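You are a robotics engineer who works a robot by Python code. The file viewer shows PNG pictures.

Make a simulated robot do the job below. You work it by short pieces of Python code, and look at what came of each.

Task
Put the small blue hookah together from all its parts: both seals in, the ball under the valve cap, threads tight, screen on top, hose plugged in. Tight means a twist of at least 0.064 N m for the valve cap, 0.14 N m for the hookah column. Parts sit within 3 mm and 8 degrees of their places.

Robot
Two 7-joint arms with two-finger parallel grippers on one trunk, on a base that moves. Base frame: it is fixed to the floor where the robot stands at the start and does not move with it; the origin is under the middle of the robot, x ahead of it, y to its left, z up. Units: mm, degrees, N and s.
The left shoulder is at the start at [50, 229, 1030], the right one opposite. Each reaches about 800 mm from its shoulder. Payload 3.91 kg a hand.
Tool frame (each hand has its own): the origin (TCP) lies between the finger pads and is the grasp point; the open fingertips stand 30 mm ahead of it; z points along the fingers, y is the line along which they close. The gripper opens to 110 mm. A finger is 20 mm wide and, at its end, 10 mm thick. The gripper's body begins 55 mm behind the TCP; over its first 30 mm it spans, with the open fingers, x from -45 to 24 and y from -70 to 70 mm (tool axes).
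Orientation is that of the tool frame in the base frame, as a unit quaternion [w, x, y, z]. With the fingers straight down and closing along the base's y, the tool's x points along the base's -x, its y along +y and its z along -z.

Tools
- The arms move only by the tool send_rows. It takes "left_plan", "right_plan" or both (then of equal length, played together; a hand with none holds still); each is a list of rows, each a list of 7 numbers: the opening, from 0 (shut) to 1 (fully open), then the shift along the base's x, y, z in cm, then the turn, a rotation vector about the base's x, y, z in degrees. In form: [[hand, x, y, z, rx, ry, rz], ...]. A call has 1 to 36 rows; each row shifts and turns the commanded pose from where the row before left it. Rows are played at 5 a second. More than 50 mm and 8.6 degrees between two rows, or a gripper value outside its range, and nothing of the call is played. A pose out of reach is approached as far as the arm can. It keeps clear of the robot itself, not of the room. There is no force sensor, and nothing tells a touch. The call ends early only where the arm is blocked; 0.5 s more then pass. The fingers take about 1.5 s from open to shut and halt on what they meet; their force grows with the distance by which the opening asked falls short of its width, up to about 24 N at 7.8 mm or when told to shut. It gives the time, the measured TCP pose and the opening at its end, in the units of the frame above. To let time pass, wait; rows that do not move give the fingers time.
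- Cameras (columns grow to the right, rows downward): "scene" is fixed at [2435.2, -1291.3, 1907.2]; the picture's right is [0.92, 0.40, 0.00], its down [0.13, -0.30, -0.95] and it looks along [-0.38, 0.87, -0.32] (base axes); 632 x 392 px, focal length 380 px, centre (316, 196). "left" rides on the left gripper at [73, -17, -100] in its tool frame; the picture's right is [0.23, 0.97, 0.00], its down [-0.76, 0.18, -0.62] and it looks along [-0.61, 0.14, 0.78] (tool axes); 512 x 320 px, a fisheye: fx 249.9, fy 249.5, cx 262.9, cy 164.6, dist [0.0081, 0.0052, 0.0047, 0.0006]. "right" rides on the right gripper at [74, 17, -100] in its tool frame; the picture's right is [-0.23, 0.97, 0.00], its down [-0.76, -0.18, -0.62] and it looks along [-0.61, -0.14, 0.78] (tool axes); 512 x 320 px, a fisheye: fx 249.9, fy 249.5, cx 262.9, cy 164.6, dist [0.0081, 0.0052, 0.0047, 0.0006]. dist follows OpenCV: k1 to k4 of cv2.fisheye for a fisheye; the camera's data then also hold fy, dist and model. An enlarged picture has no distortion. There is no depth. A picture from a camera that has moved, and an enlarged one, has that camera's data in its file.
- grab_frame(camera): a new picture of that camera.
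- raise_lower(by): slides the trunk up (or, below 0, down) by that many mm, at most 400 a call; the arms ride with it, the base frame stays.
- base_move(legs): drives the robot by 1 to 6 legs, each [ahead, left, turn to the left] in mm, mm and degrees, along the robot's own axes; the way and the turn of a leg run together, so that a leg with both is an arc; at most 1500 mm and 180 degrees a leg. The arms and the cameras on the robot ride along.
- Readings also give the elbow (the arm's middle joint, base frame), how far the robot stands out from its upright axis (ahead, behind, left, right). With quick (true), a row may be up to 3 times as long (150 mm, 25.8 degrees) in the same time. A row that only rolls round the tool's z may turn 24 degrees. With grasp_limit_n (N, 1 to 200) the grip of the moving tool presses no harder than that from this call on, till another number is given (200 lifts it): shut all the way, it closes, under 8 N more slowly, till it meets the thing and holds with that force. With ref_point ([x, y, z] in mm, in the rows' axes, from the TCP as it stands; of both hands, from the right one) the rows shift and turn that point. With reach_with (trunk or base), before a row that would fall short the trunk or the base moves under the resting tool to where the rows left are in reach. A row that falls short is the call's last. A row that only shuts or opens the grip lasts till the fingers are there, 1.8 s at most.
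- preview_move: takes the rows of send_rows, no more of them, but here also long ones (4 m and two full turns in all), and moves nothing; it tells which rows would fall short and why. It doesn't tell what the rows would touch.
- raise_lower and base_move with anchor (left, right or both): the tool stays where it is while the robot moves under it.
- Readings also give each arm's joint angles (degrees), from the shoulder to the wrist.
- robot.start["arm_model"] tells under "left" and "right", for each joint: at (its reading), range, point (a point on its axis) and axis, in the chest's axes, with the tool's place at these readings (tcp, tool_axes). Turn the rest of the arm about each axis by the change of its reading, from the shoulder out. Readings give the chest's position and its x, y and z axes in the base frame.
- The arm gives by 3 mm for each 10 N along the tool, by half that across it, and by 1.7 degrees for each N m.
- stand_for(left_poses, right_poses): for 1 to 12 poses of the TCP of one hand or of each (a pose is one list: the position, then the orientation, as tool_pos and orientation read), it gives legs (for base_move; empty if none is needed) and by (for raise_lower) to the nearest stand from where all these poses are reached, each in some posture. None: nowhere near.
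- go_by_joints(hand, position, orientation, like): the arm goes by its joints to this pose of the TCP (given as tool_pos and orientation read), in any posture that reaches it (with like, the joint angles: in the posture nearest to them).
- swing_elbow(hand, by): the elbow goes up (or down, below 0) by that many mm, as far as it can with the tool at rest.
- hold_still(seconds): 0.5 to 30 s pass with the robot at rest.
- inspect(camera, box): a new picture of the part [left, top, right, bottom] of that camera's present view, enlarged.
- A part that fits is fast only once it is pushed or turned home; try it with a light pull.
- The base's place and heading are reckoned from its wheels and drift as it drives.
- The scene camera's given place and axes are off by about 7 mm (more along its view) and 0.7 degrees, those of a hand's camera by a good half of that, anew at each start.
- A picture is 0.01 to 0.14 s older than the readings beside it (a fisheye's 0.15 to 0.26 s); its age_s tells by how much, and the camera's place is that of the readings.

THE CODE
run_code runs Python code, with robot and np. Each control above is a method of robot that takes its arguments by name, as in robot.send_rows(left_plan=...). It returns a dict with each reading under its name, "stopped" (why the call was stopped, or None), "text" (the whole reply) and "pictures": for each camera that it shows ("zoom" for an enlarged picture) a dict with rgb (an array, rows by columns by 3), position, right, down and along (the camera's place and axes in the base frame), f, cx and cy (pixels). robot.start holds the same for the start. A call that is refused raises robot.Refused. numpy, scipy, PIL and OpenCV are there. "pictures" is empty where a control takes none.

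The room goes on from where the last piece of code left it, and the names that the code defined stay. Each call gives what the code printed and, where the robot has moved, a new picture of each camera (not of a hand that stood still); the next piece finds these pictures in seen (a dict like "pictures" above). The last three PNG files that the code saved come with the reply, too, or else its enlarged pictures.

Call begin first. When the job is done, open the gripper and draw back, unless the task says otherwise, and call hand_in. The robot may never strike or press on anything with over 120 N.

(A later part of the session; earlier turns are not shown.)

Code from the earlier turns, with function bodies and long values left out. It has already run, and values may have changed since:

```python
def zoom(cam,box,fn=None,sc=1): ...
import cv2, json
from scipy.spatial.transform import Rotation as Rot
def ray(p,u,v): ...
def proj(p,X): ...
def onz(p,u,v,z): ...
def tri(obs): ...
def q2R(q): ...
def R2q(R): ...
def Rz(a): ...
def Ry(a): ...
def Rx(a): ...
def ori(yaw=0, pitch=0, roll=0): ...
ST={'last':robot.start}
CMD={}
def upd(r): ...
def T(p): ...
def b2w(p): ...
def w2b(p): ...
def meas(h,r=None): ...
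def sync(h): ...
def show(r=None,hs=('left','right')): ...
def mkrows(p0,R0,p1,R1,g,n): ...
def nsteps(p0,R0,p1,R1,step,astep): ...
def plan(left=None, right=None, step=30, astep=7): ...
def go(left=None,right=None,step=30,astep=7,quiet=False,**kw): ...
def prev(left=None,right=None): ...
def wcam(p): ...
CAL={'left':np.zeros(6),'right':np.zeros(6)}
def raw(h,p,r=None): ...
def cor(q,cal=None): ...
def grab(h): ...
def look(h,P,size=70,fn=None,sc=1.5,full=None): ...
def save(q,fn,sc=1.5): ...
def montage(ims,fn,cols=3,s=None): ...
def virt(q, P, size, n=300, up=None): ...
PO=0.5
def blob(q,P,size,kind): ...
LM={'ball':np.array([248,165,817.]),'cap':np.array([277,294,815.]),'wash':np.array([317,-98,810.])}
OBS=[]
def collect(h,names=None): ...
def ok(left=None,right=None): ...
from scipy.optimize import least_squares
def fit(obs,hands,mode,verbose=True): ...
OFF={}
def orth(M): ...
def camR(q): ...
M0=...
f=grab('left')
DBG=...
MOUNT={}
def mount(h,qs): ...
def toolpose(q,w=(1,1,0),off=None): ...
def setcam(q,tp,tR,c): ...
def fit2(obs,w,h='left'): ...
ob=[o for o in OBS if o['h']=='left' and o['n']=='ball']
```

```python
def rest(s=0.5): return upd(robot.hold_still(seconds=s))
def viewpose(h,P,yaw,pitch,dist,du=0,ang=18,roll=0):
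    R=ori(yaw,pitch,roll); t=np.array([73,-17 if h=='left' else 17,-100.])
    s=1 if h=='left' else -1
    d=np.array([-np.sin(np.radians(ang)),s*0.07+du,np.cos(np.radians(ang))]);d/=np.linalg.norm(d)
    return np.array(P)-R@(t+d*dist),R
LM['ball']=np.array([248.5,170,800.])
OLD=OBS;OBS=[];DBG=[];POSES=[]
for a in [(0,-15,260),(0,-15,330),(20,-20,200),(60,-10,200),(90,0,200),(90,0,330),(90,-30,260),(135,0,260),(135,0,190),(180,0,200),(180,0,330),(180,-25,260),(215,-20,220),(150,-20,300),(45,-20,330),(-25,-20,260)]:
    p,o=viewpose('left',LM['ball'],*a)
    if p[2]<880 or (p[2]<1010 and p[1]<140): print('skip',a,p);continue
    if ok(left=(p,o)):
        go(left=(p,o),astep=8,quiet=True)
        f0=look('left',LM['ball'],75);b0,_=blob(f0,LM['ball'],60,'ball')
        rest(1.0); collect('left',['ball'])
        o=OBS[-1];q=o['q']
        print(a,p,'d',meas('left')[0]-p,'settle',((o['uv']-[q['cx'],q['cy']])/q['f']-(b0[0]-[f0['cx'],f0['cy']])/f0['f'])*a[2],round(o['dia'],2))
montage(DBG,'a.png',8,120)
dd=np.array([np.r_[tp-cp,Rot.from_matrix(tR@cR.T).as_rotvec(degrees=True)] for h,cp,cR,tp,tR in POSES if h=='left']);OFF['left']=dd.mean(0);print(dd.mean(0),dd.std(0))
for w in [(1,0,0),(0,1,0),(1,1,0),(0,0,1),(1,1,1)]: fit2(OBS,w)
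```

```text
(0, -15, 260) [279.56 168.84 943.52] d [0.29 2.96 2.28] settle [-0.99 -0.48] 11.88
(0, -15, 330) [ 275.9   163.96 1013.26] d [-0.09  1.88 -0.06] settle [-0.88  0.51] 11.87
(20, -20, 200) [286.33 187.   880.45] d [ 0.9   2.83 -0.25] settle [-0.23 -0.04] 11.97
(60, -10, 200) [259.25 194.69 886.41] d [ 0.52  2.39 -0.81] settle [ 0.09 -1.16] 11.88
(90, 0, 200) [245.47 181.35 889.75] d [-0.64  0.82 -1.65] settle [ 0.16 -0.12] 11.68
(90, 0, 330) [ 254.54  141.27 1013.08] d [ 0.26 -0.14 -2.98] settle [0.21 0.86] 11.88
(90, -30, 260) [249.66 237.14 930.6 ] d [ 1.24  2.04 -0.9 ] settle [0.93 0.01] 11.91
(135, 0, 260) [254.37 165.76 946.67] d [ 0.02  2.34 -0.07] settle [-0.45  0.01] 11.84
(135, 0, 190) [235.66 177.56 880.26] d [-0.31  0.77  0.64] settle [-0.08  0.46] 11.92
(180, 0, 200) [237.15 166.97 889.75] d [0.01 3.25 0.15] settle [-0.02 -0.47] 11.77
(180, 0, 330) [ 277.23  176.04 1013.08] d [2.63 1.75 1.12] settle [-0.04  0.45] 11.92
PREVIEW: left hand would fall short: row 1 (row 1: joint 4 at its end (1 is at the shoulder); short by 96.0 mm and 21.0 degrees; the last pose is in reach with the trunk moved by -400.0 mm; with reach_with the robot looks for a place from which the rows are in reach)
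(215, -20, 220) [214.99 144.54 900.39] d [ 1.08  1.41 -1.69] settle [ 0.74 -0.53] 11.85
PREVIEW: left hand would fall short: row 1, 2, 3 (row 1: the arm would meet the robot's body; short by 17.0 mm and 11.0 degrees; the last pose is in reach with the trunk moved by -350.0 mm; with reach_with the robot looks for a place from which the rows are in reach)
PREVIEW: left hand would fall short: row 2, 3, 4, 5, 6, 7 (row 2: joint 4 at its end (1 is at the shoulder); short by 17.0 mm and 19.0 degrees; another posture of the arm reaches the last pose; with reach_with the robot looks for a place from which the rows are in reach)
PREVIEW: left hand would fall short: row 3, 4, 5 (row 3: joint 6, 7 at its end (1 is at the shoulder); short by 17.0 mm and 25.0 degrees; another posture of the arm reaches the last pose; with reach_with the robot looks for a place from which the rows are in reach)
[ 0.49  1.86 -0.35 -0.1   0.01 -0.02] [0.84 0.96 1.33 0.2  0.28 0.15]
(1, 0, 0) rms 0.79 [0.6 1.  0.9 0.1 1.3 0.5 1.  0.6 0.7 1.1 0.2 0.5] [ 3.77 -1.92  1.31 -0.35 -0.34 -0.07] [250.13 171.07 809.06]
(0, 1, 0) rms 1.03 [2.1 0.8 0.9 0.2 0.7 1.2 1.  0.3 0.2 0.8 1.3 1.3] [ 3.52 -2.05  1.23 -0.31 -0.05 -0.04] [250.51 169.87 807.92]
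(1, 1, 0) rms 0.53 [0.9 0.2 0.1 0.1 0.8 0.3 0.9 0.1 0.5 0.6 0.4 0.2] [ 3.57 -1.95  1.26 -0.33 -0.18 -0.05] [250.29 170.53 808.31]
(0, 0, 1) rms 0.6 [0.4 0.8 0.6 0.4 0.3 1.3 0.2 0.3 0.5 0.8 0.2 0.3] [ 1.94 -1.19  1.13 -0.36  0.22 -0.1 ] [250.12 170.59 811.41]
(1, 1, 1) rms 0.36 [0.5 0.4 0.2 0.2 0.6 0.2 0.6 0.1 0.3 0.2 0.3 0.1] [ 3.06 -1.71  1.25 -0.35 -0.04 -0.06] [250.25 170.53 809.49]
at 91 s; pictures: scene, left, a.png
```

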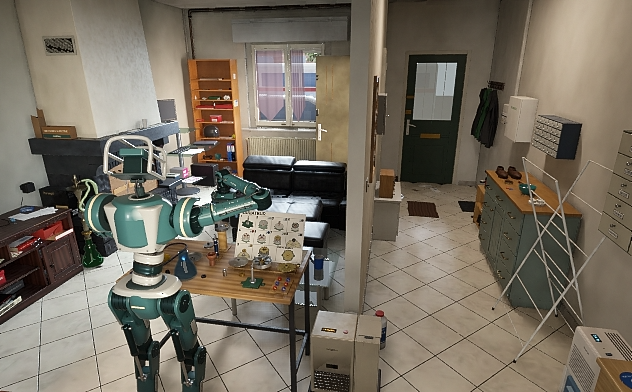

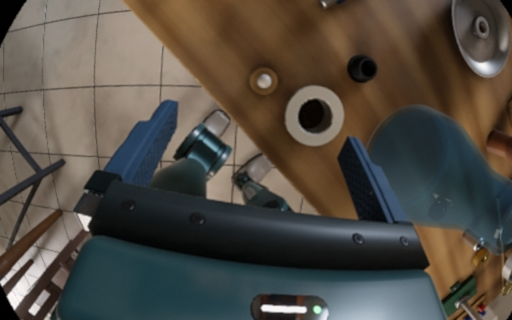

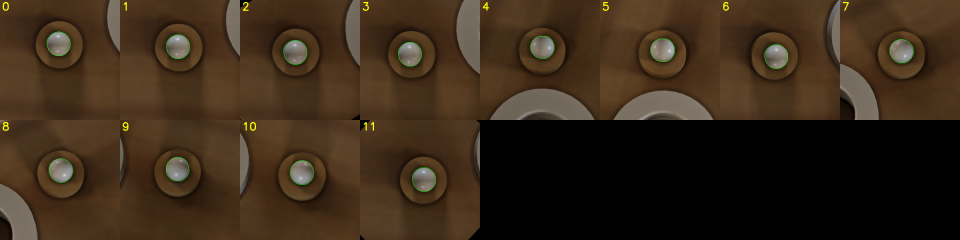

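```python
LM['ball']=np.array([250.2,170.5,809.5])
go(left=([300,190,930],ori(170,0)),quiet=True)
for a in [(170,0,240,0.0,40),(170,0,240,0.0,3),(135,0,240,0.35,8),(100,0,250,-0.3,6),(90,-10,220,0.0,40),(45,-10,250,0.4,8),(30,-20,230,-0.3,6),(0,-30,230,0.0,40),(0,-15,230,0.0,2)]:
    p,o=viewpose('left',LM['ball'],*a)
    if p[2]<880 or (p[2]<1010 and p[1]<135): print('skip',a,p);continue
    if ok(left=(p,o)):
        go(left=(p,o),astep=8,quiet=True)
        rest(1.0); collect('left',['ball'])
        print(a,p,'d',meas('left')[0]-p,round(OBS[-1]['dia'],2))
montage(DBG[12:],'a.png',9,120)
dd=np.array([np.r_[tp-cp,Rot.from_matrix(tR@cR.T).as_rotvec(degrees=True)] for h,cp,cR,tp,tR in POSES if h=='left']);OFF['left']=dd.mean(0);print(dd.mean(0),dd.std(0))
mount('left',[o['q'] for o in OBS+OLD if o['h']=='left' and o['n']=='ball'])
for w in [(1,1,0),(0,0,1),(1,1,2),(1,1,1)]: xl=fit2(OBS,w)
```

```text
(170, 0, 240, 0.0, 40) [329.82 156.22 892.9 ] d [ 1.67  4.   -0.4 ] 11.36
PREVIEW: left hand would fall short: row 2 (row 2: joint 4 at its end (1 is at the shoulder); short by 27.0 mm and 0.0 degrees; the last pose is in reach with the trunk moved by -350.0 mm; with reach_with the robot looks for a place from which the rows are in reach)
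(135, 0, 240, 0.35, 8) [274.05 254.04 928.62] d [-0.01  1.02 -1.52] 11.43
PREVIEW: left hand would fall short: row 2 (row 2: joint 4 at its end (1 is at the shoulder); short by 58.0 mm and 17.0 degrees; the last pose is in reach with the trunk moved by -450.0 mm; with reach_with the robot looks for a place from which the rows are in reach)
skip (90, -10, 220, 0.0, 40) [248.56 115.29 888.4 ]
(45, -10, 250, 0.4, 8) [357.51 151.47 924.46] d [0.06 2.57 0.64] 11.49
(30, -20, 230, -0.3, 6) [292.67 274.18 908.05] d [ 1.75  1.61 -0.55] 11.49
(0, -30, 230, 0.0, 40) [223.58 171.44 912.35] d [ 2.19  1.85 -0.05] 11.28
(0, -15, 230, 0.0, 2) [346.44 171.44 917.57] d [ 1.01  1.67 -0.97] 11.28
[ 0.7   1.95 -0.39 -0.08  0.05 -0.  ] [0.89 0.97 1.16 0.23 0.28 0.13]
left [ 72.92 -17.31 -98.23] [[0.2271, -0.7619, -0.6066], [0.9739, 0.1773, 0.1419], [-0.0006, -0.623, 0.7822]]
(1, 1, 0) rms 0.6 [1.1 0.  0.3 0.2 0.8 0.1 1.1 0.2 0.6 0.9 0.2 0.2 0.8 0.6 0.8 0.4 0.2] [ 6.98 -2.72 -8.26 -0.23 -0.22 -0.31] [250.24 170.63 808.02]
(0, 0, 1) rms 0.86 [0.4 0.6 1.  0.6 0.5 1.7 0.1 0.2 0.6 0.8 0.4 0.2 1.8 0.3 0.5 1.4 1. ] [  7.32  -2.4  -13.94  -0.34   0.16  -0.1 ] [250.14 170.56 811.98]
(1, 1, 2) rms 0.51 [0.6 0.4 0.6 0.5 0.4 0.7 0.5 0.1 0.1 0.2 0.3 0.  0.7 0.2 0.6 0.9 0.7] [  7.32  -2.65 -11.45  -0.32  -0.02  -0.16] [250.21 170.54 810.3 ]
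(1, 1, 1) rms 0.48 [0.8 0.2 0.5 0.4 0.5 0.4 0.7 0.1 0.2 0.3 0.3 0.1 0.5 0.4 0.6 0.7 0.5] [  7.26  -2.69 -10.46  -0.3   -0.09  -0.21] [250.22 170.56 809.62]
at 108 s; pictures: scene, left, a.png
```

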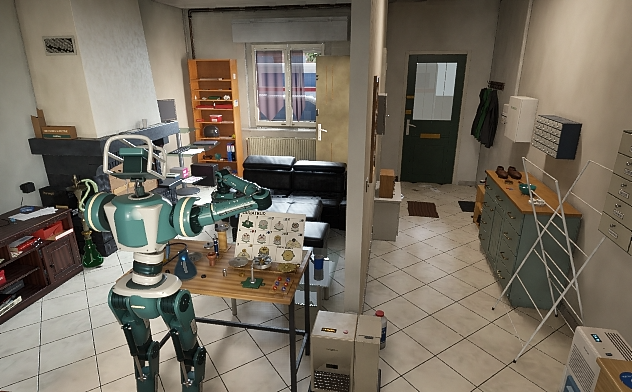

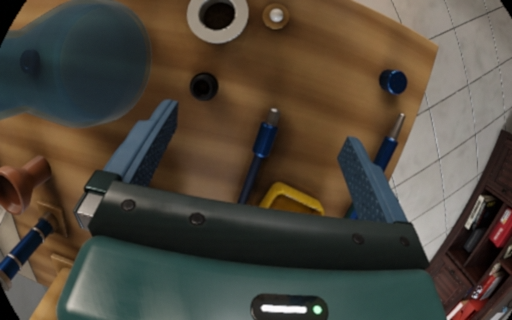

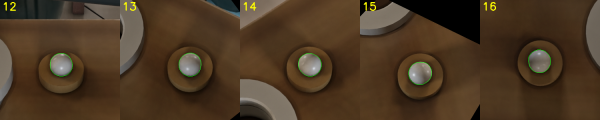

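```python
CAL['left']=xl[:6]
def cor(q,cal=None,w=(1,1,1)):
    h=q['hand']
    if h=='scene':
        c=CAL.get('scene',np.zeros(6));q=dict(q)
        D=Rot.from_rotvec(np.radians(c[3:])).as_matrix(); q['position']=q['raw']['position']+c[:3]
        for k in ('right','down','along'): q[k]=D@q['raw'][k]
        return q
    if h not in MOUNT: return q
    tp,tR=toolpose(q,w,OFF.get(h))
    k=setcam(q,tp,tR,CAL[h] if cal is None else cal);k['TP'],k['TR']=tp,tR
    return k
def intool(q):
    return setcam(q,np.zeros(3),np.eye(3),CAL[q['hand']])
def grip(h,w,**kw):
    g=min(1,max(0,w/110.)); r=upd(robot.send_rows(**{h+'_plan':[[g,0,0,0,0,0,0]]},**kw)); CMD[h][2]=g; return r[h+'_grip_width']
def draw(q,pts,col=(0,255,0),closed=False,im=None,sc=1,dots=False):
    im=q['rgb'].copy() if im is None else im
    uv=(proj(q,pts))*sc-0.5
    if dots:
        for p in uv: cv2.drawMarker(im,tuple(int(round(a)) for a in p),col,cv2.MARKER_CROSS,12,1)
    else: cv2.polylines(im,[np.round(uv*16).astype(np.int32)],closed,col,1,cv2.LINE_AA,4)
    return im
go(left=([330,200,1000],ori(0,0)),quiet=True)
FING=[];ims=[]
for w in (110,60,10):
    wr=grip('left',w);rest();wr=ST['last']['left_grip_width'];f=grab('left');print(wr)
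    for s in (-1,1):
        P=np.array([0,s*wr/2,20.]);q=intool(look('left',f['TP']+f['TR']@P,55,full=f));FING.append((wr,s,q))
        im=draw(q,[[10,s*wr/2,-10],[10,s*wr/2,30],[-10,s*wr/2,30],[-10,s*wr/2,-10]]);ims.append(im)
montage([ims[i] for i in (0,2,4,1,3,5)],'a.png',3)
```

```text
109.9
59.5
9.1
at 113 s; pictures: scene, left, a.png
```

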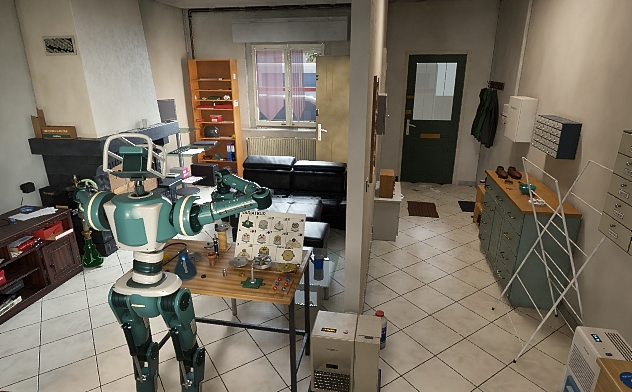

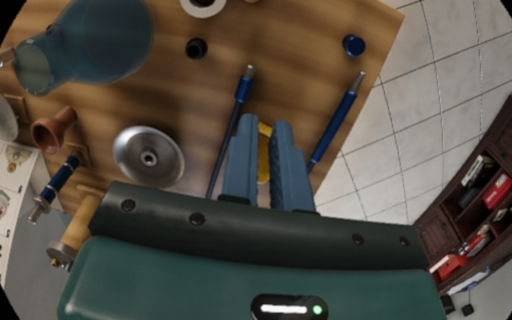

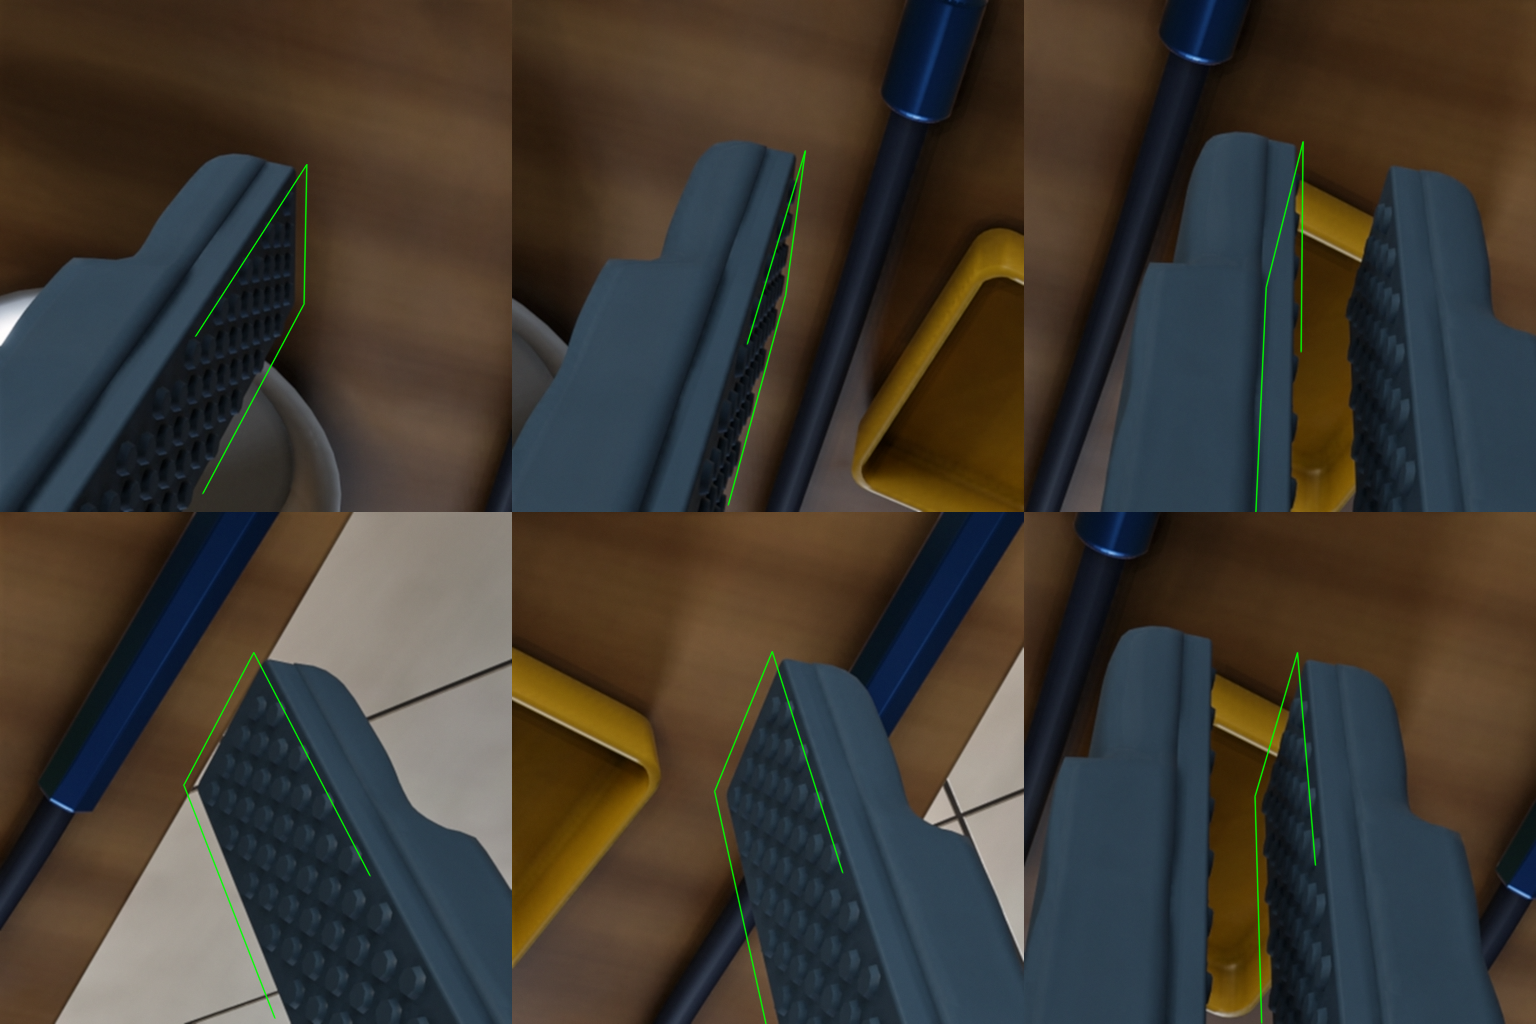

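```python
grip('left',110)
go(left=([380,380,1080],ori(30,0)),quiet=True)
LOBS=OBS;OBS=[];DBG=[];POSES=[]
go(right=([330,-100,1100],ori(0,0)),quiet=True)
for a in [(45,0,380,0.15,15),(70,10,380,-0.2,20),(70,0,330,0.0,35),(45,-15,330,0.3,15),(45,-15,310,0.0,5),(20,-25,320,0.3,12),(0,-25,320,0.4,12),(45,-20,230,0.0,10),(70,-10,220,0.0,10),(20,-30,230,0.2,35),(0,-25,220,0.2,8),(-30,-30,240,0.2,20)]:
    p,o=viewpose('right',LM['ball'],*a)
    if p[2]<880 or (p[2]<1010 and p[1]<135): print('skip',a,p);continue
    # go by way of a safe height when passing the vase
    wp=[(p,o)]
    if (CMD['right'][0][1]<135)!=(p[1]<135) and min(p[2],CMD['right'][0][2])<1010: wp=[([300,160,1020],o),(p,o)]
    if ok(right=wp):
        go(right=wp,astep=8,quiet=True)
        rest(1.0); n=len(OBS);collect('right',['ball'])
        print(a,p,'d',meas('right')[0]-p,round(OBS[-1]['dia'],2) if len(OBS)>n else None)
montage(DBG,'a.png',9,120)
show()
```

```text
(45, 0, 380, 0.15, 15) [ 265.94  119.35 1075.38] d [-1.88 -0.99 -1.38] 12.15
PREVIEW: right hand would fall short: row 1, 2 (row 1: the arm would meet the robot's body; short by 14.0 mm and 3.0 degrees; no clear posture reaches the last pose from here; it does with the base -71.0 mm ahead and 71.0 to the left; with reach_with the robot looks for a place from which the rows are in reach)
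skip (70, 0, 330, 0.0, 35) [204.91  63.73 979.16]
(45, -15, 330, 0.3, 15) [ 346.08  137.73 1015.62] d [-0.88 -1.04  1.08] 12.16
PREVIEW: right hand would fall short: row 1 (row 1: joint 2 at its end (1 is at the shoulder); short by 71.0 mm and 0.0 degrees; no clear posture reaches the last pose from here; it does with the base 71.0 mm ahead and 71.0 to the left; it does with the tool turned by [-7.0, 29.0, -5.0] degrees about the base axes; with reach_with the robot looks for a place from which the rows are in reach)
skip (20, -25, 320, 0.3, 12) [368.93 119.29 991.88]
skip (0, -25, 320, 0.4, 12) [342.46  53.22 984.11]
PREVIEW: right hand would fall short: row 1 (row 1: joint 2 at its end (1 is at the shoulder); short by 84.0 mm and 3.0 degrees; no clear posture reaches the last pose from here; it does with the base 71.0 mm ahead and 71.0 to the left; it does with the tool turned by [-6.0, 28.0, -7.0] degrees about the base axes; with reach_with the robot looks for a place from which the rows are in reach)
PREVIEW: right hand would fall short: row 2 (row 2: joint 2 at its end (1 is at the shoulder); short by 73.0 mm and 12.0 degrees; no clear posture reaches the last pose from here; it does with the base 71.0 mm ahead and 71.0 to the left; it does with the tool turned by [-9.0, 12.0, -2.0] degrees about the base axes; with reach_with the robot looks for a place from which the rows are in reach)
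skip (20, -30, 230, 0.2, 35) [259.9  124.39 913.61]
skip (0, -25, 220, 0.2, 8) [337.88 125.14 896.65]
skip (-30, -30, 240, 0.2, 20) [273.47 101.71 920.78]
l [ 380.22  382.2  1078.4 ] d [ 0.22  2.2  -1.6 ] dR [0.1, 0.5, 0.12] w 109.7 J [ 103   80 -106  114  -89   86 -116] E [ 122.  533. 1288.]
r [ 345.2  136.7 1016.7] d [-0.88 -1.04  1.08] dR [0.11, 0.0, -0.26] w 110.1 J [  88  -17 -103   69  -77   89 -140] E [ 342. -119. 1268.]
t 123.8 chest [  -1.57    0.72 1278.1 ] stopped None
at 124 s; pictures: scene, right, left, a.png
```

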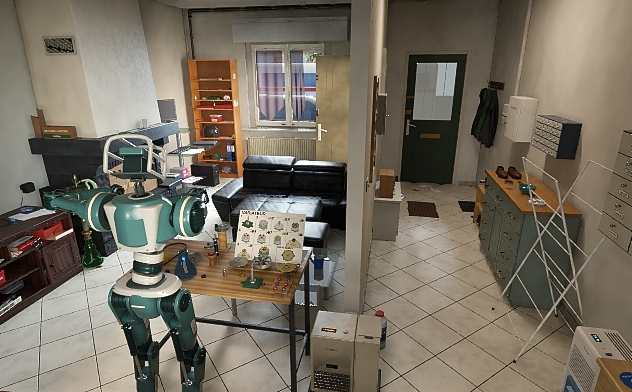

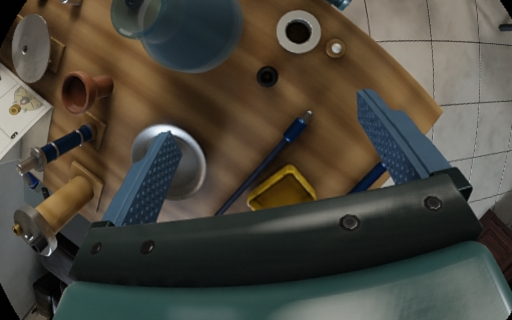

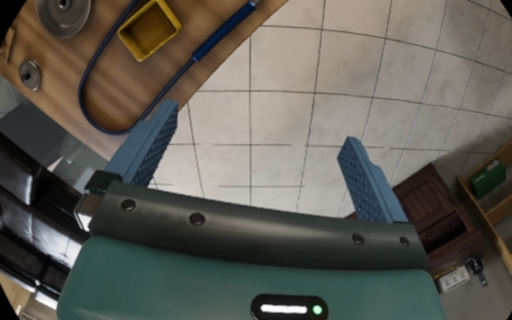

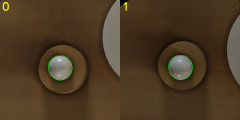

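```python
ROBS=OBS
go(right=([340,-130,1060],ori(0,-10)),quiet=True);rest()
mount('right',[o['q'] for o in ROBS]+[grab('right')]+[o['q'] for o in OLD if o['h']=='right'])
OFF['right']=np.array([-1,-1,0.8,0.2,0,-0.2])
FINGR=[];ims=[]
for w in (110,60,10):
    wr=grip('right',w);rest();wr=ST['last']['right_grip_width'];f=grab('right');print(wr)
    for s in (-1,1):
        P=np.array([0,s*wr/2,20.]);q=intool(look('right',f['TP']+f['TR']@P,55,full=f));FINGR.append((wr,s,q))
        im=draw(q,[[10,s*wr/2,-10],[10,s*wr/2,30],[-10,s*wr/2,30],[-10,s*wr/2,-10]]);ims.append(im)
montage([ims[i] for i in (0,2,4,1,3,5)],'a.png',3)
grip('right',110)
```

```text
right [  72.3    17.63 -100.06] [[-0.2283, -0.7614, -0.6067], [0.9736, -0.1784, -0.1424], [0.0001, -0.6232, 0.7821]]
110.1
59.8
9.7
at 132 s; pictures: scene, right, a.png
```

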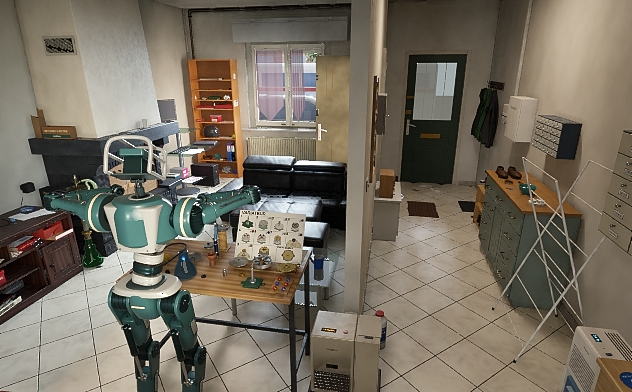

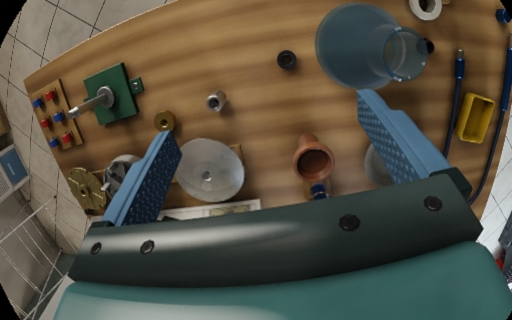

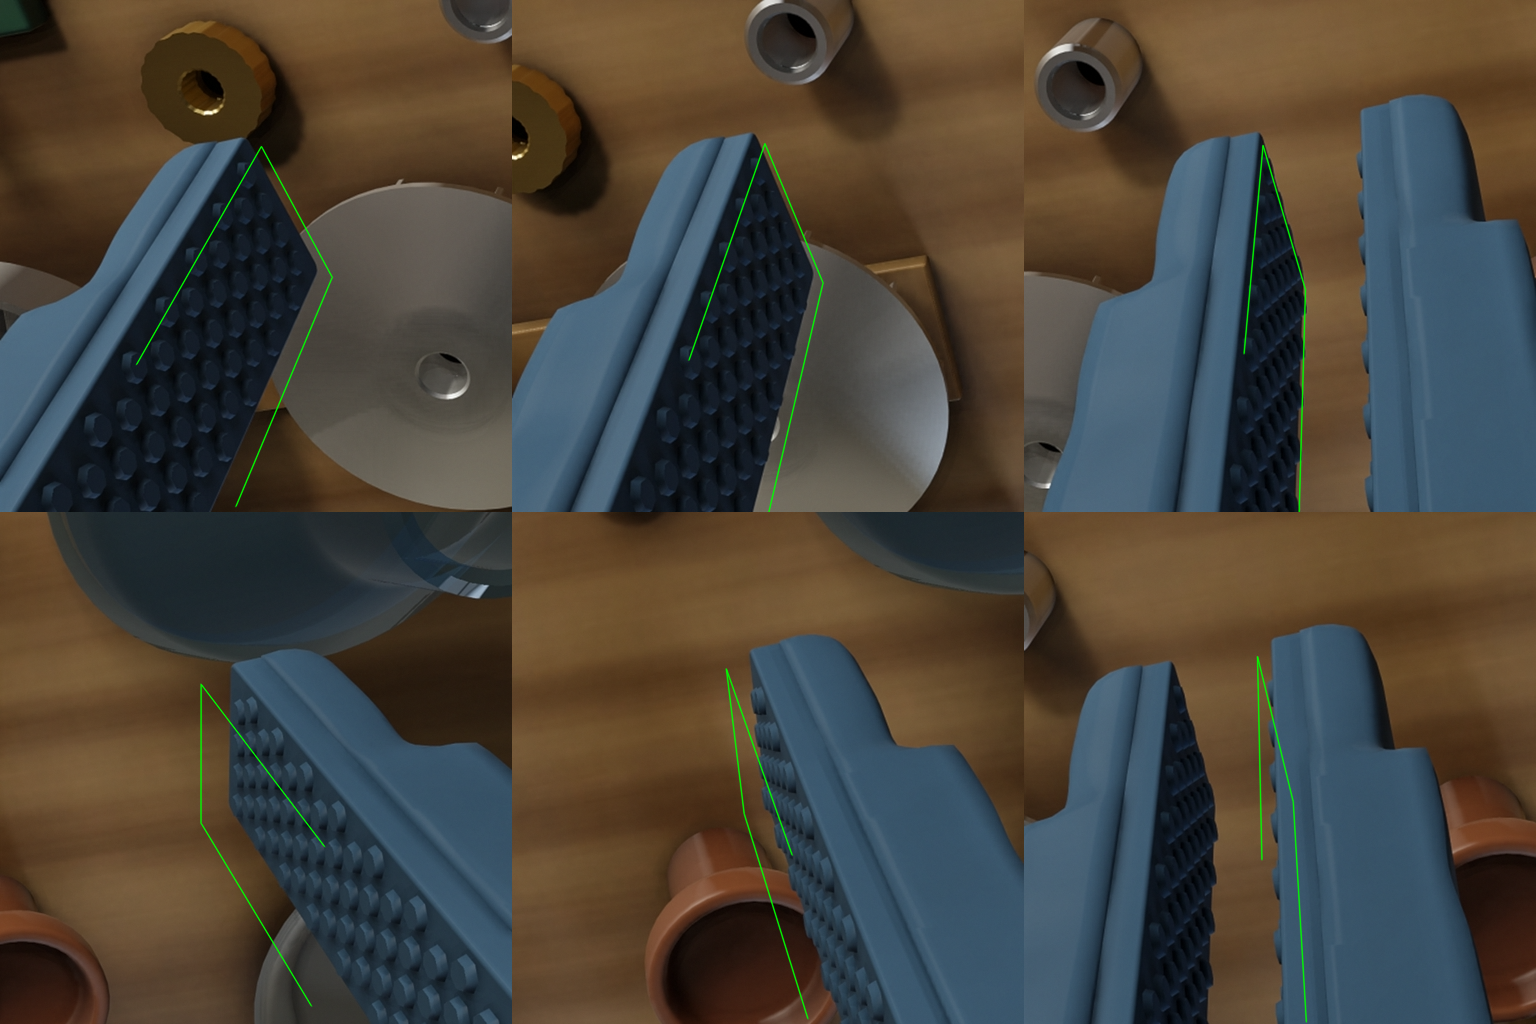

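```python
from scipy.ndimage import map_coordinates, gaussian_filter
def basis(n):
    n=np.array(n,float);n/=np.linalg.norm(n);a=np.array([1.,0,0]) if abs(n[0])<0.9 else np.array([0,1.,0])
    a=a-n*(a@n);a/=np.linalg.norm(a);return a,np.cross(n,a),n
def circ(C,r,n=(0,0,1),N=72,a0=0,a1=360):
    a,b,_=basis(n);t=np.radians(np.linspace(a0,a1,N,endpoint=(a1-a0<360)))
    return np.array(C,float)+r*(np.outer(np.cos(t),a)+np.outer(np.sin(t),b))
def ortho(q,C,size,N=500,n=(0,0,1)):
    a,b,_=basis(n);g=-(np.arange(N)-(N-1)/2)*size/N;B,A=np.meshgrid(g,g)
    X=np.array(C,float)+A.reshape(-1,1)*a+B.reshape(-1,1)*b
    uv=(proj(q,X).reshape(N,N,2)-PO).astype(np.float32)
    return cv2.remap(q['rgb'],uv[...,0],uv[...,1],cv2.INTER_CUBIC)
def fitcirc(q,C,r,search=4,dr=0.08,n=(0,0,1),arcs=None,fixr=False):
    # circle in the plane through C; returns centre, radius, rms, debug picture
    size=2*(r*(1+dr)+search+3);N=500;px=size/N;a,b,nn=basis(n)
    O=ortho(q,C,size,N,n);I=np.sqrt(O.astype(float)+4)
    sg=max(1.2,0.12/px)
    gy=np.stack([gaussian_filter(I[...,k],sg,order=(1,0)) for k in range(3)],-1);gx=np.stack([gaussian_filter(I[...,k],sg,order=(0,1)) for k in range(3)],-1)
    t=np.radians(np.concatenate([np.arange(s,e,3.) for s,e in (arcs or [(0,360)])]));dy=-np.cos(t);dx=-np.sin(t);c=(N-1)/2
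    def G(y,x,dy,dx):
        yi=np.clip(np.round(y).astype(int),0,N-1);xi=np.clip(np.round(x).astype(int),0,N-1)
        return np.linalg.norm(gy[yi,xi]*dy[...,None]+gx[yi,xi]*dx[...,None],axis=-1)
    st=max(1.5,search/px/25);g=np.arange(-search/px,search/px+1e-6,st);Y,X=np.meshgrid(c+g,c+g,indexing='ij');best=(-1,)
    for rr in ([r/px] if fixr else np.arange(r*(1-dr)/px,r*(1+dr)/px,st)):
        s=np.sqrt(G(Y[...,None]+rr*dy,X[...,None]+rr*dx,dy,dx)).mean(-1);i=np.unravel_index(s.argmax(),s.shape)
        if s[i]>best[0]: best=(s[i],Y[i],X[i],rr)
    p=np.array(best[1:])
    for win in (2*st+2,4):
        k=np.arange(-win,win+.1,0.5);yy=p[0]+(p[2]+k)*dy[:,None];xx=p[1]+(p[2]+k)*dx[:,None]
        v=np.linalg.norm(np.stack([map_coordinates(gy[...,j],[yy,xx],order=1)*dy[:,None]+map_coordinates(gx[...,j],[yy,xx],order=1)*dx[:,None] for j in range(3)],-1),axis=-1)
        j=v.argmax(1);ii=np.arange(len(t));w=v[ii,j];w=np.minimum(w/np.median(w),1.2)*((j>0)&(j<len(k)-1));ey,ex_=yy[ii,j],xx[ii,j]
        s=least_squares(lambda p:w*(np.hypot(ey-p[0],ex_-p[1])-(r/px if fixr else p[2])),p,loss='soft_l1',f_scale=0.7);p=s.x
    Cn=np.array(C,float)+(c-p[0])*px*a+(c-p[1])*px*b
    dbg=O.copy()
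    for tt in np.radians(np.arange(0,360,10)): cv2.circle(dbg,(int(round((p[1]+p[2]*np.cos(tt))*16)),int(round((p[0]+p[2]*np.sin(tt))*16))),24,(0,255,0),-1,cv2.LINE_AA,4)
    return Cn,p[2]*px,float(np.sqrt(np.mean(s.fun**2))*px),dbg
CR=[(246,136),(232,152),(242,133),(238,139),(236,131),(247,127)];CRf={0:(317,269),1:(230,293),2:(301,271)}
CL=[(294,168),(266,148),(284,156),(271,148),(271,147),(283,149)];CLf={0:(293,306),1:(197,278),3:(215,283)}
def fres(F,C,Cf,c,g):
    out=[]
    for i,(w,s,q) in enumerate(F):
        k=setcam(q,np.zeros(3),np.eye(3),c)
        for uv,x in ((C[i],g[0]),(Cf.get(i),-g[0])):
            if uv is None: continue
            o,d=ray(k,*uv);P=np.array([x,s*(w/2+g[1]),g[2]]);out+=list((P-o)-d*((P-o)@d))
    return np.array(out)
s=least_squares(lambda g:fres(FING,CL,CLf,CAL['left'],g),[10,1,30]);FG=s.x;print(FG,np.abs(s.fun).max())
s=least_squares(lambda c:np.r_[fres(FINGR,CR,CRf,c,FG)/0.15,c[:3]/6,c[3:]/0.4],np.zeros(6));print(s.x,np.abs(s.fun).max()*.15);CAL['right']=s.x
LM['wash']=np.array([320,-99,803.]);WV=[];DBG=[]
for a in [(0,-10,300,0,15),(0,-15,200,-0.2,8),(-45,-10,220,-0.1,15),(-90,-20,240,0,15),(-135,-20,240,0.2,15),(-180,0,220,0,15),(-180,0,320,-0.3,30),(-225,0,240,0.0,8),(-135,-30,330,0.0,35),(-60,-20,330,0.3,8),(40,-10,220,0,15)]:
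    p,o=viewpose('right',LM['wash'],*a)
    if p[2]<880 or (p[2]<1000 and p[1]>-125): 
        p=p+[0,0,1000-p[2]]
    if ok(right=[([330,-150,1020],None),(None,o),(p,o)]):
        go(right=[([330,-150,1020],None),(None,o),(p,o)],astep=8,quiet=True)
        rest(1.0);q=look('right',LM['wash'],60)
        POSES.append(('right',CMD['right'][0].copy(),CMD['right'][1].copy())+meas('right'))
        if q is None: continue
        C,rr,e,dbg=fitcirc(q,LM['wash'],13.5,5);WV.append((q,C));DBG.append(dbg);print(a,p,C,round(rr,2),round(e,2))
montage(DBG,'a.png',6,200)
```

```text
[ 9.75  1.14 28.9 ] 0.2793980909561249
[-3.28 -0.79  2.06  0.23 -0.07  0.16] 0.4030831167920912
(0, -10, 300, 0, 15) [ 348.44  -95.05 1000.  ] [ 321.8  -103.15  803.  ] 14.36 0.03
(0, -15, 200, -0.2, 8) [ 388.16  -63.87 1000.  ] [ 320.6  -103.06  803.  ] 14.29 0.04
(-45, -10, 220, -0.1, 15) [ 359.24 -110.14 1000.  ] [ 321.17 -102.87  803.  ] 14.3 0.04
(-90, -20, 240, 0, 15) [ 319.76 -154.26  922.57] [ 320.82 -101.43  803.  ] 14.44 0.06
PREVIEW: right hand would fall short: row 4 (row 4: joint 4 at its end (1 is at the shoulder); short by 62.0 mm and 0.0 degrees; the last pose is in reach with the trunk moved by -250.0 mm; with reach_with the robot looks for a place from which the rows are in reach)
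(-180, 0, 220, 0, 15) [ 303.8   -97.36 1000.  ] [ 320.88 -100.85  803.  ] 14.34 0.03
(-180, 0, 320, -0.3, 30) [ 397.06 -193.04  962.91] [318.73 -97.23 803.  ] 14.38 0.04
(-225, 0, 240, 0.0, 8) [ 292.11  -70.77 1000.  ] [ 322.16 -101.23  803.  ] 14.31 0.04
(-135, -30, 330, 0.0, 35) [ 335.21  -92.33 1007.84] [ 321.34 -101.72  803.  ] 14.36 0.06
(-60, -20, 330, 0.3, 8) [ 291.85 -232.18  998.64] [321.5  -98.77 803.  ] 14.28 0.05
(40, -10, 220, 0, 15) [ 348.17  -77.5  1000.  ] [ 321.91 -102.41  803.  ] 14.29 0.03
at 173 s; pictures: scene, right, a.png
```

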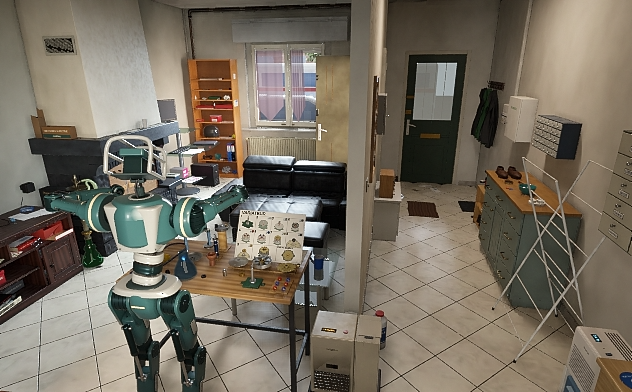

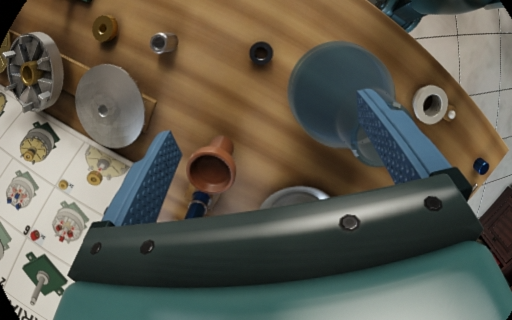

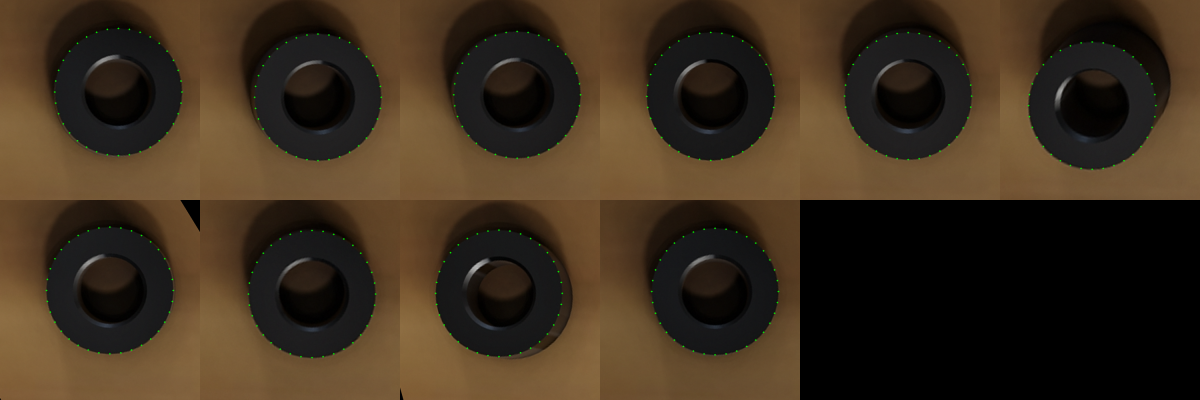

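```python
dd=np.array([np.r_[tp-cp,Rot.from_matrix(tR@cR.T).as_rotvec(degrees=True)] for h,cp,cR,tp,tR in POSES if h=='right']);OFF['right']=dd.mean(0);print(dd.mean(0),dd.std(0))
c_old=CAL['right'].copy();t_old=MOUNT['right'][0].copy()
WO=[dict(q=q,n='wash',h='right',uv=proj(q,C)[0]) for q,C in WV]
mount('right',[o['q'] for o in ROBS+WO])
ALL=LOBS+ROBS+WO
tps=[toolpose(o['q'],(1,1,1),OFF[o['h']]) for o in ALL]
def res(x,prior=True):
    c={'left':x[:6],'right':x[6:12]};L={'ball':x[12:15],'wash':x[15:18]};g=x[18:21];out=[]
    for o,(tp,tR) in zip(ALL,tps):
        org,d=ray(setcam(o['q'],tp,tR,c[o['h']]),*o['uv']);P=L[o['n']];out+=list(((P-org)-d*((P-org)@d))/0.45)
    if prior:
        out+=list(fres(FING,CL,CLf,c['left'],g)/0.15)+list(fres(FINGR,CR,CRf,c['right'],g)/0.15)+list((g-[10,1.1,29.7])/[.3,1,.4])
        for k in c.values(): out+=list(k[:3]/8)+list(k[3:]/0.4)
    return np.array(out)
s=least_squares(res,np.r_[CAL['left'],CAL['right'],LM['ball'],LM['wash'],FG],loss='soft_l1',f_scale=1.5);x=s.x
print(np.linalg.norm(res(x,False).reshape(-1,3),axis=1)*.45);print(x[:6],x[6:12],x[12:15],x[15:18],x[18:])
print(np.sqrt(np.diag(np.linalg.inv(s.jac.T@s.jac))))
CAL['left'],CAL['right']=x[:6],x[6:12];LM['ball']=x[12:15];LM['wash']=x[15:18]
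```

```text
[-1.08 -0.43  0.71  0.01 -0.05 -0.14] [1.15 1.48 1.03 0.24 0.2  0.13]
right [ 73.37  17.11 -99.15] [[-0.2275, -0.7617, -0.6067], [0.9738, -0.1781, -0.1416], [-0.0002, -0.623, 0.7822]]
[0.79 0.26 0.52 0.29 0.55 0.34 0.66 0.2  0.32 0.49 0.14 0.12 0.81 0.31 0.28 0.98 1.01 0.84 0.66 0.54 0.39 0.35 0.53 0.17 1.04 0.18 0.79 0.97 0.32]
[ 6.79 -2.84 -9.28 -0.38 -0.07 -0.14] [-4.83 -0.72  2.1   0.13 -0.    0.13] [250.26 170.69 809.39] [ 321.72 -101.76  809.27] [ 9.67  0.92 29.4 ]
[0.33 0.26 0.5  0.07 0.1  0.08 0.26 0.22 0.47 0.06 0.07 0.07 0.15 0.13 0.59 0.18 0.18 0.99 0.05 0.08 0.38]
at 173 s; pictures: none, as the robot has not moved
```

```python
def T2W(X,Y,z): return np.array([Y+216.,-(X-349.),z])
GUESS=dict(vase=T2W(343,105,945),tray=T2W(287,296,812),screen=T2W(310,469,825),bowl=T2W(435,245,870),col=T2W(436,325,940),hub=T2W(418,446,965))
V={}
def snap(h,name,P,size):
    q=look(h,P,size); 
    if q is not None: V.setdefault(name,[]).append(q)
    return q
def sheet(qs,Ps,sizes,fn,cols=3,n=420,up=None):
    montage([virt(q,P,s,n,up) for q,P,s in zip(qs,Ps,sizes) if q is not None],fn,cols)
go(right=[([400,-80,1100],ori(0,0)),([540,-70,1090],ori(0,0))]);rest()
names=['hub','col','bowl','screen'];sz=[110,110,100,100]
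qs=[snap('right',n,GUESS[n],s) for n,s in zip(names,sz)]
sheet(qs,[GUESS[n] for n in names],sz,'a.png',2,500)
```

```text
r [ 541.2   -68.53 1088.5 ] d [ 1.2   1.47 -1.5 ] dR [0.32, -0.04, -0.06] w 110.0 J [ 100   17 -105   73  -77   81 -126] E [ 348. -299. 1322.]
t 175.5 chest [  -1.22    1.25 1274.4 ] stopped None
at 176 s; pictures: scene, right, a.png
```

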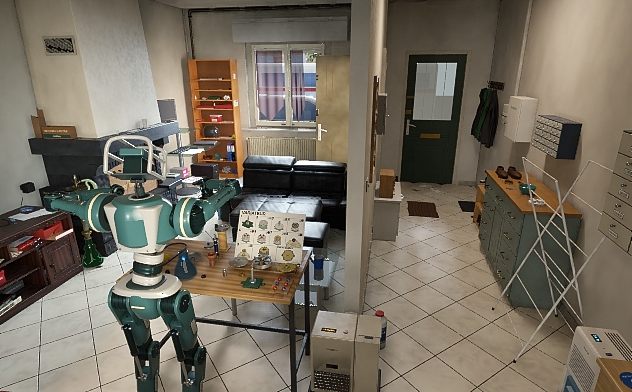

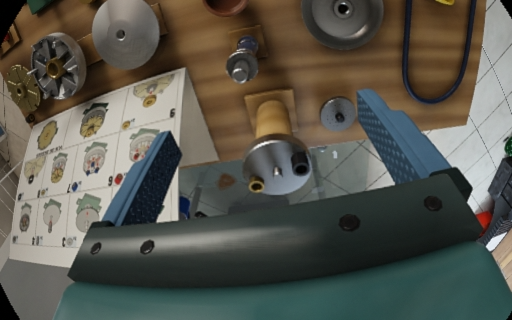

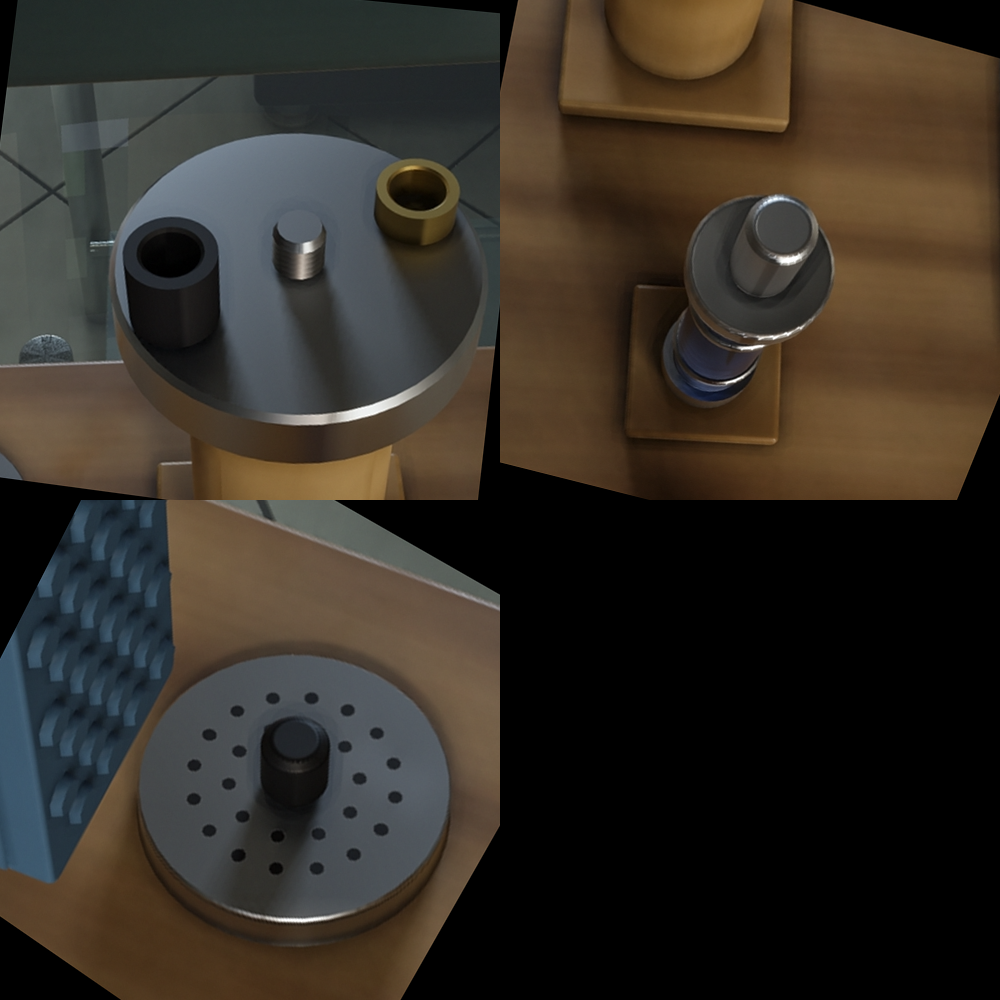

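```python
for p,o,names in [([600,-60,1080],ori(0,5),['hub','screen']),([480,-80,1060],ori(0,0),['col','bowl','tray']),([430,-140,1050],ori(40,0),['col','bowl','tray','hub']),([345,-20,1070],ori(0,0),['vase','bowl','tray']),([330,-110,1060],ori(60,0),['vase'])]:
    if ok(right=(p,o)):
        go(right=(p,o),quiet=True);rest()
        for n in names: snap('right',n,GUESS[n],150 if n=='tray' else 110)
go(right=([330,-250,1100],ori(0,0)),quiet=True)
wp=[([450,250,1050],ori(-20,20)),([520,200,960],ori(-45,55))]
if ok(left=wp):
    go(left=wp);rest()
    Ps=[[662,-69,900],[541,-87,880],[461,-86,840],[685,39,815],[512,62,810]];sz=[230,220,120,90,150]
    SIDE=[look('left',P,s) for P,s in zip(Ps,sz)]
    sheet(SIDE,Ps,sz,'a.png',3,500)
print({k:len(v) for k,v in V.items()})
```

```text
l [521.67 202.44 960.3 ] d [1.67 2.44 0.3 ] dR [0.48, -0.08, 0.03] w 109.7 J [  76   58 -111  100 -122    5 -162] E [ 221.  482. 1226.]
t 192.1 chest [  -1.03    1.2  1274.2 ] stopped None
{'hub': 3, 'col': 3, 'screen': 2, 'bowl': 3, 'tray': 3, 'vase': 2}
at 193 s; pictures: scene, right, left, a.png
```

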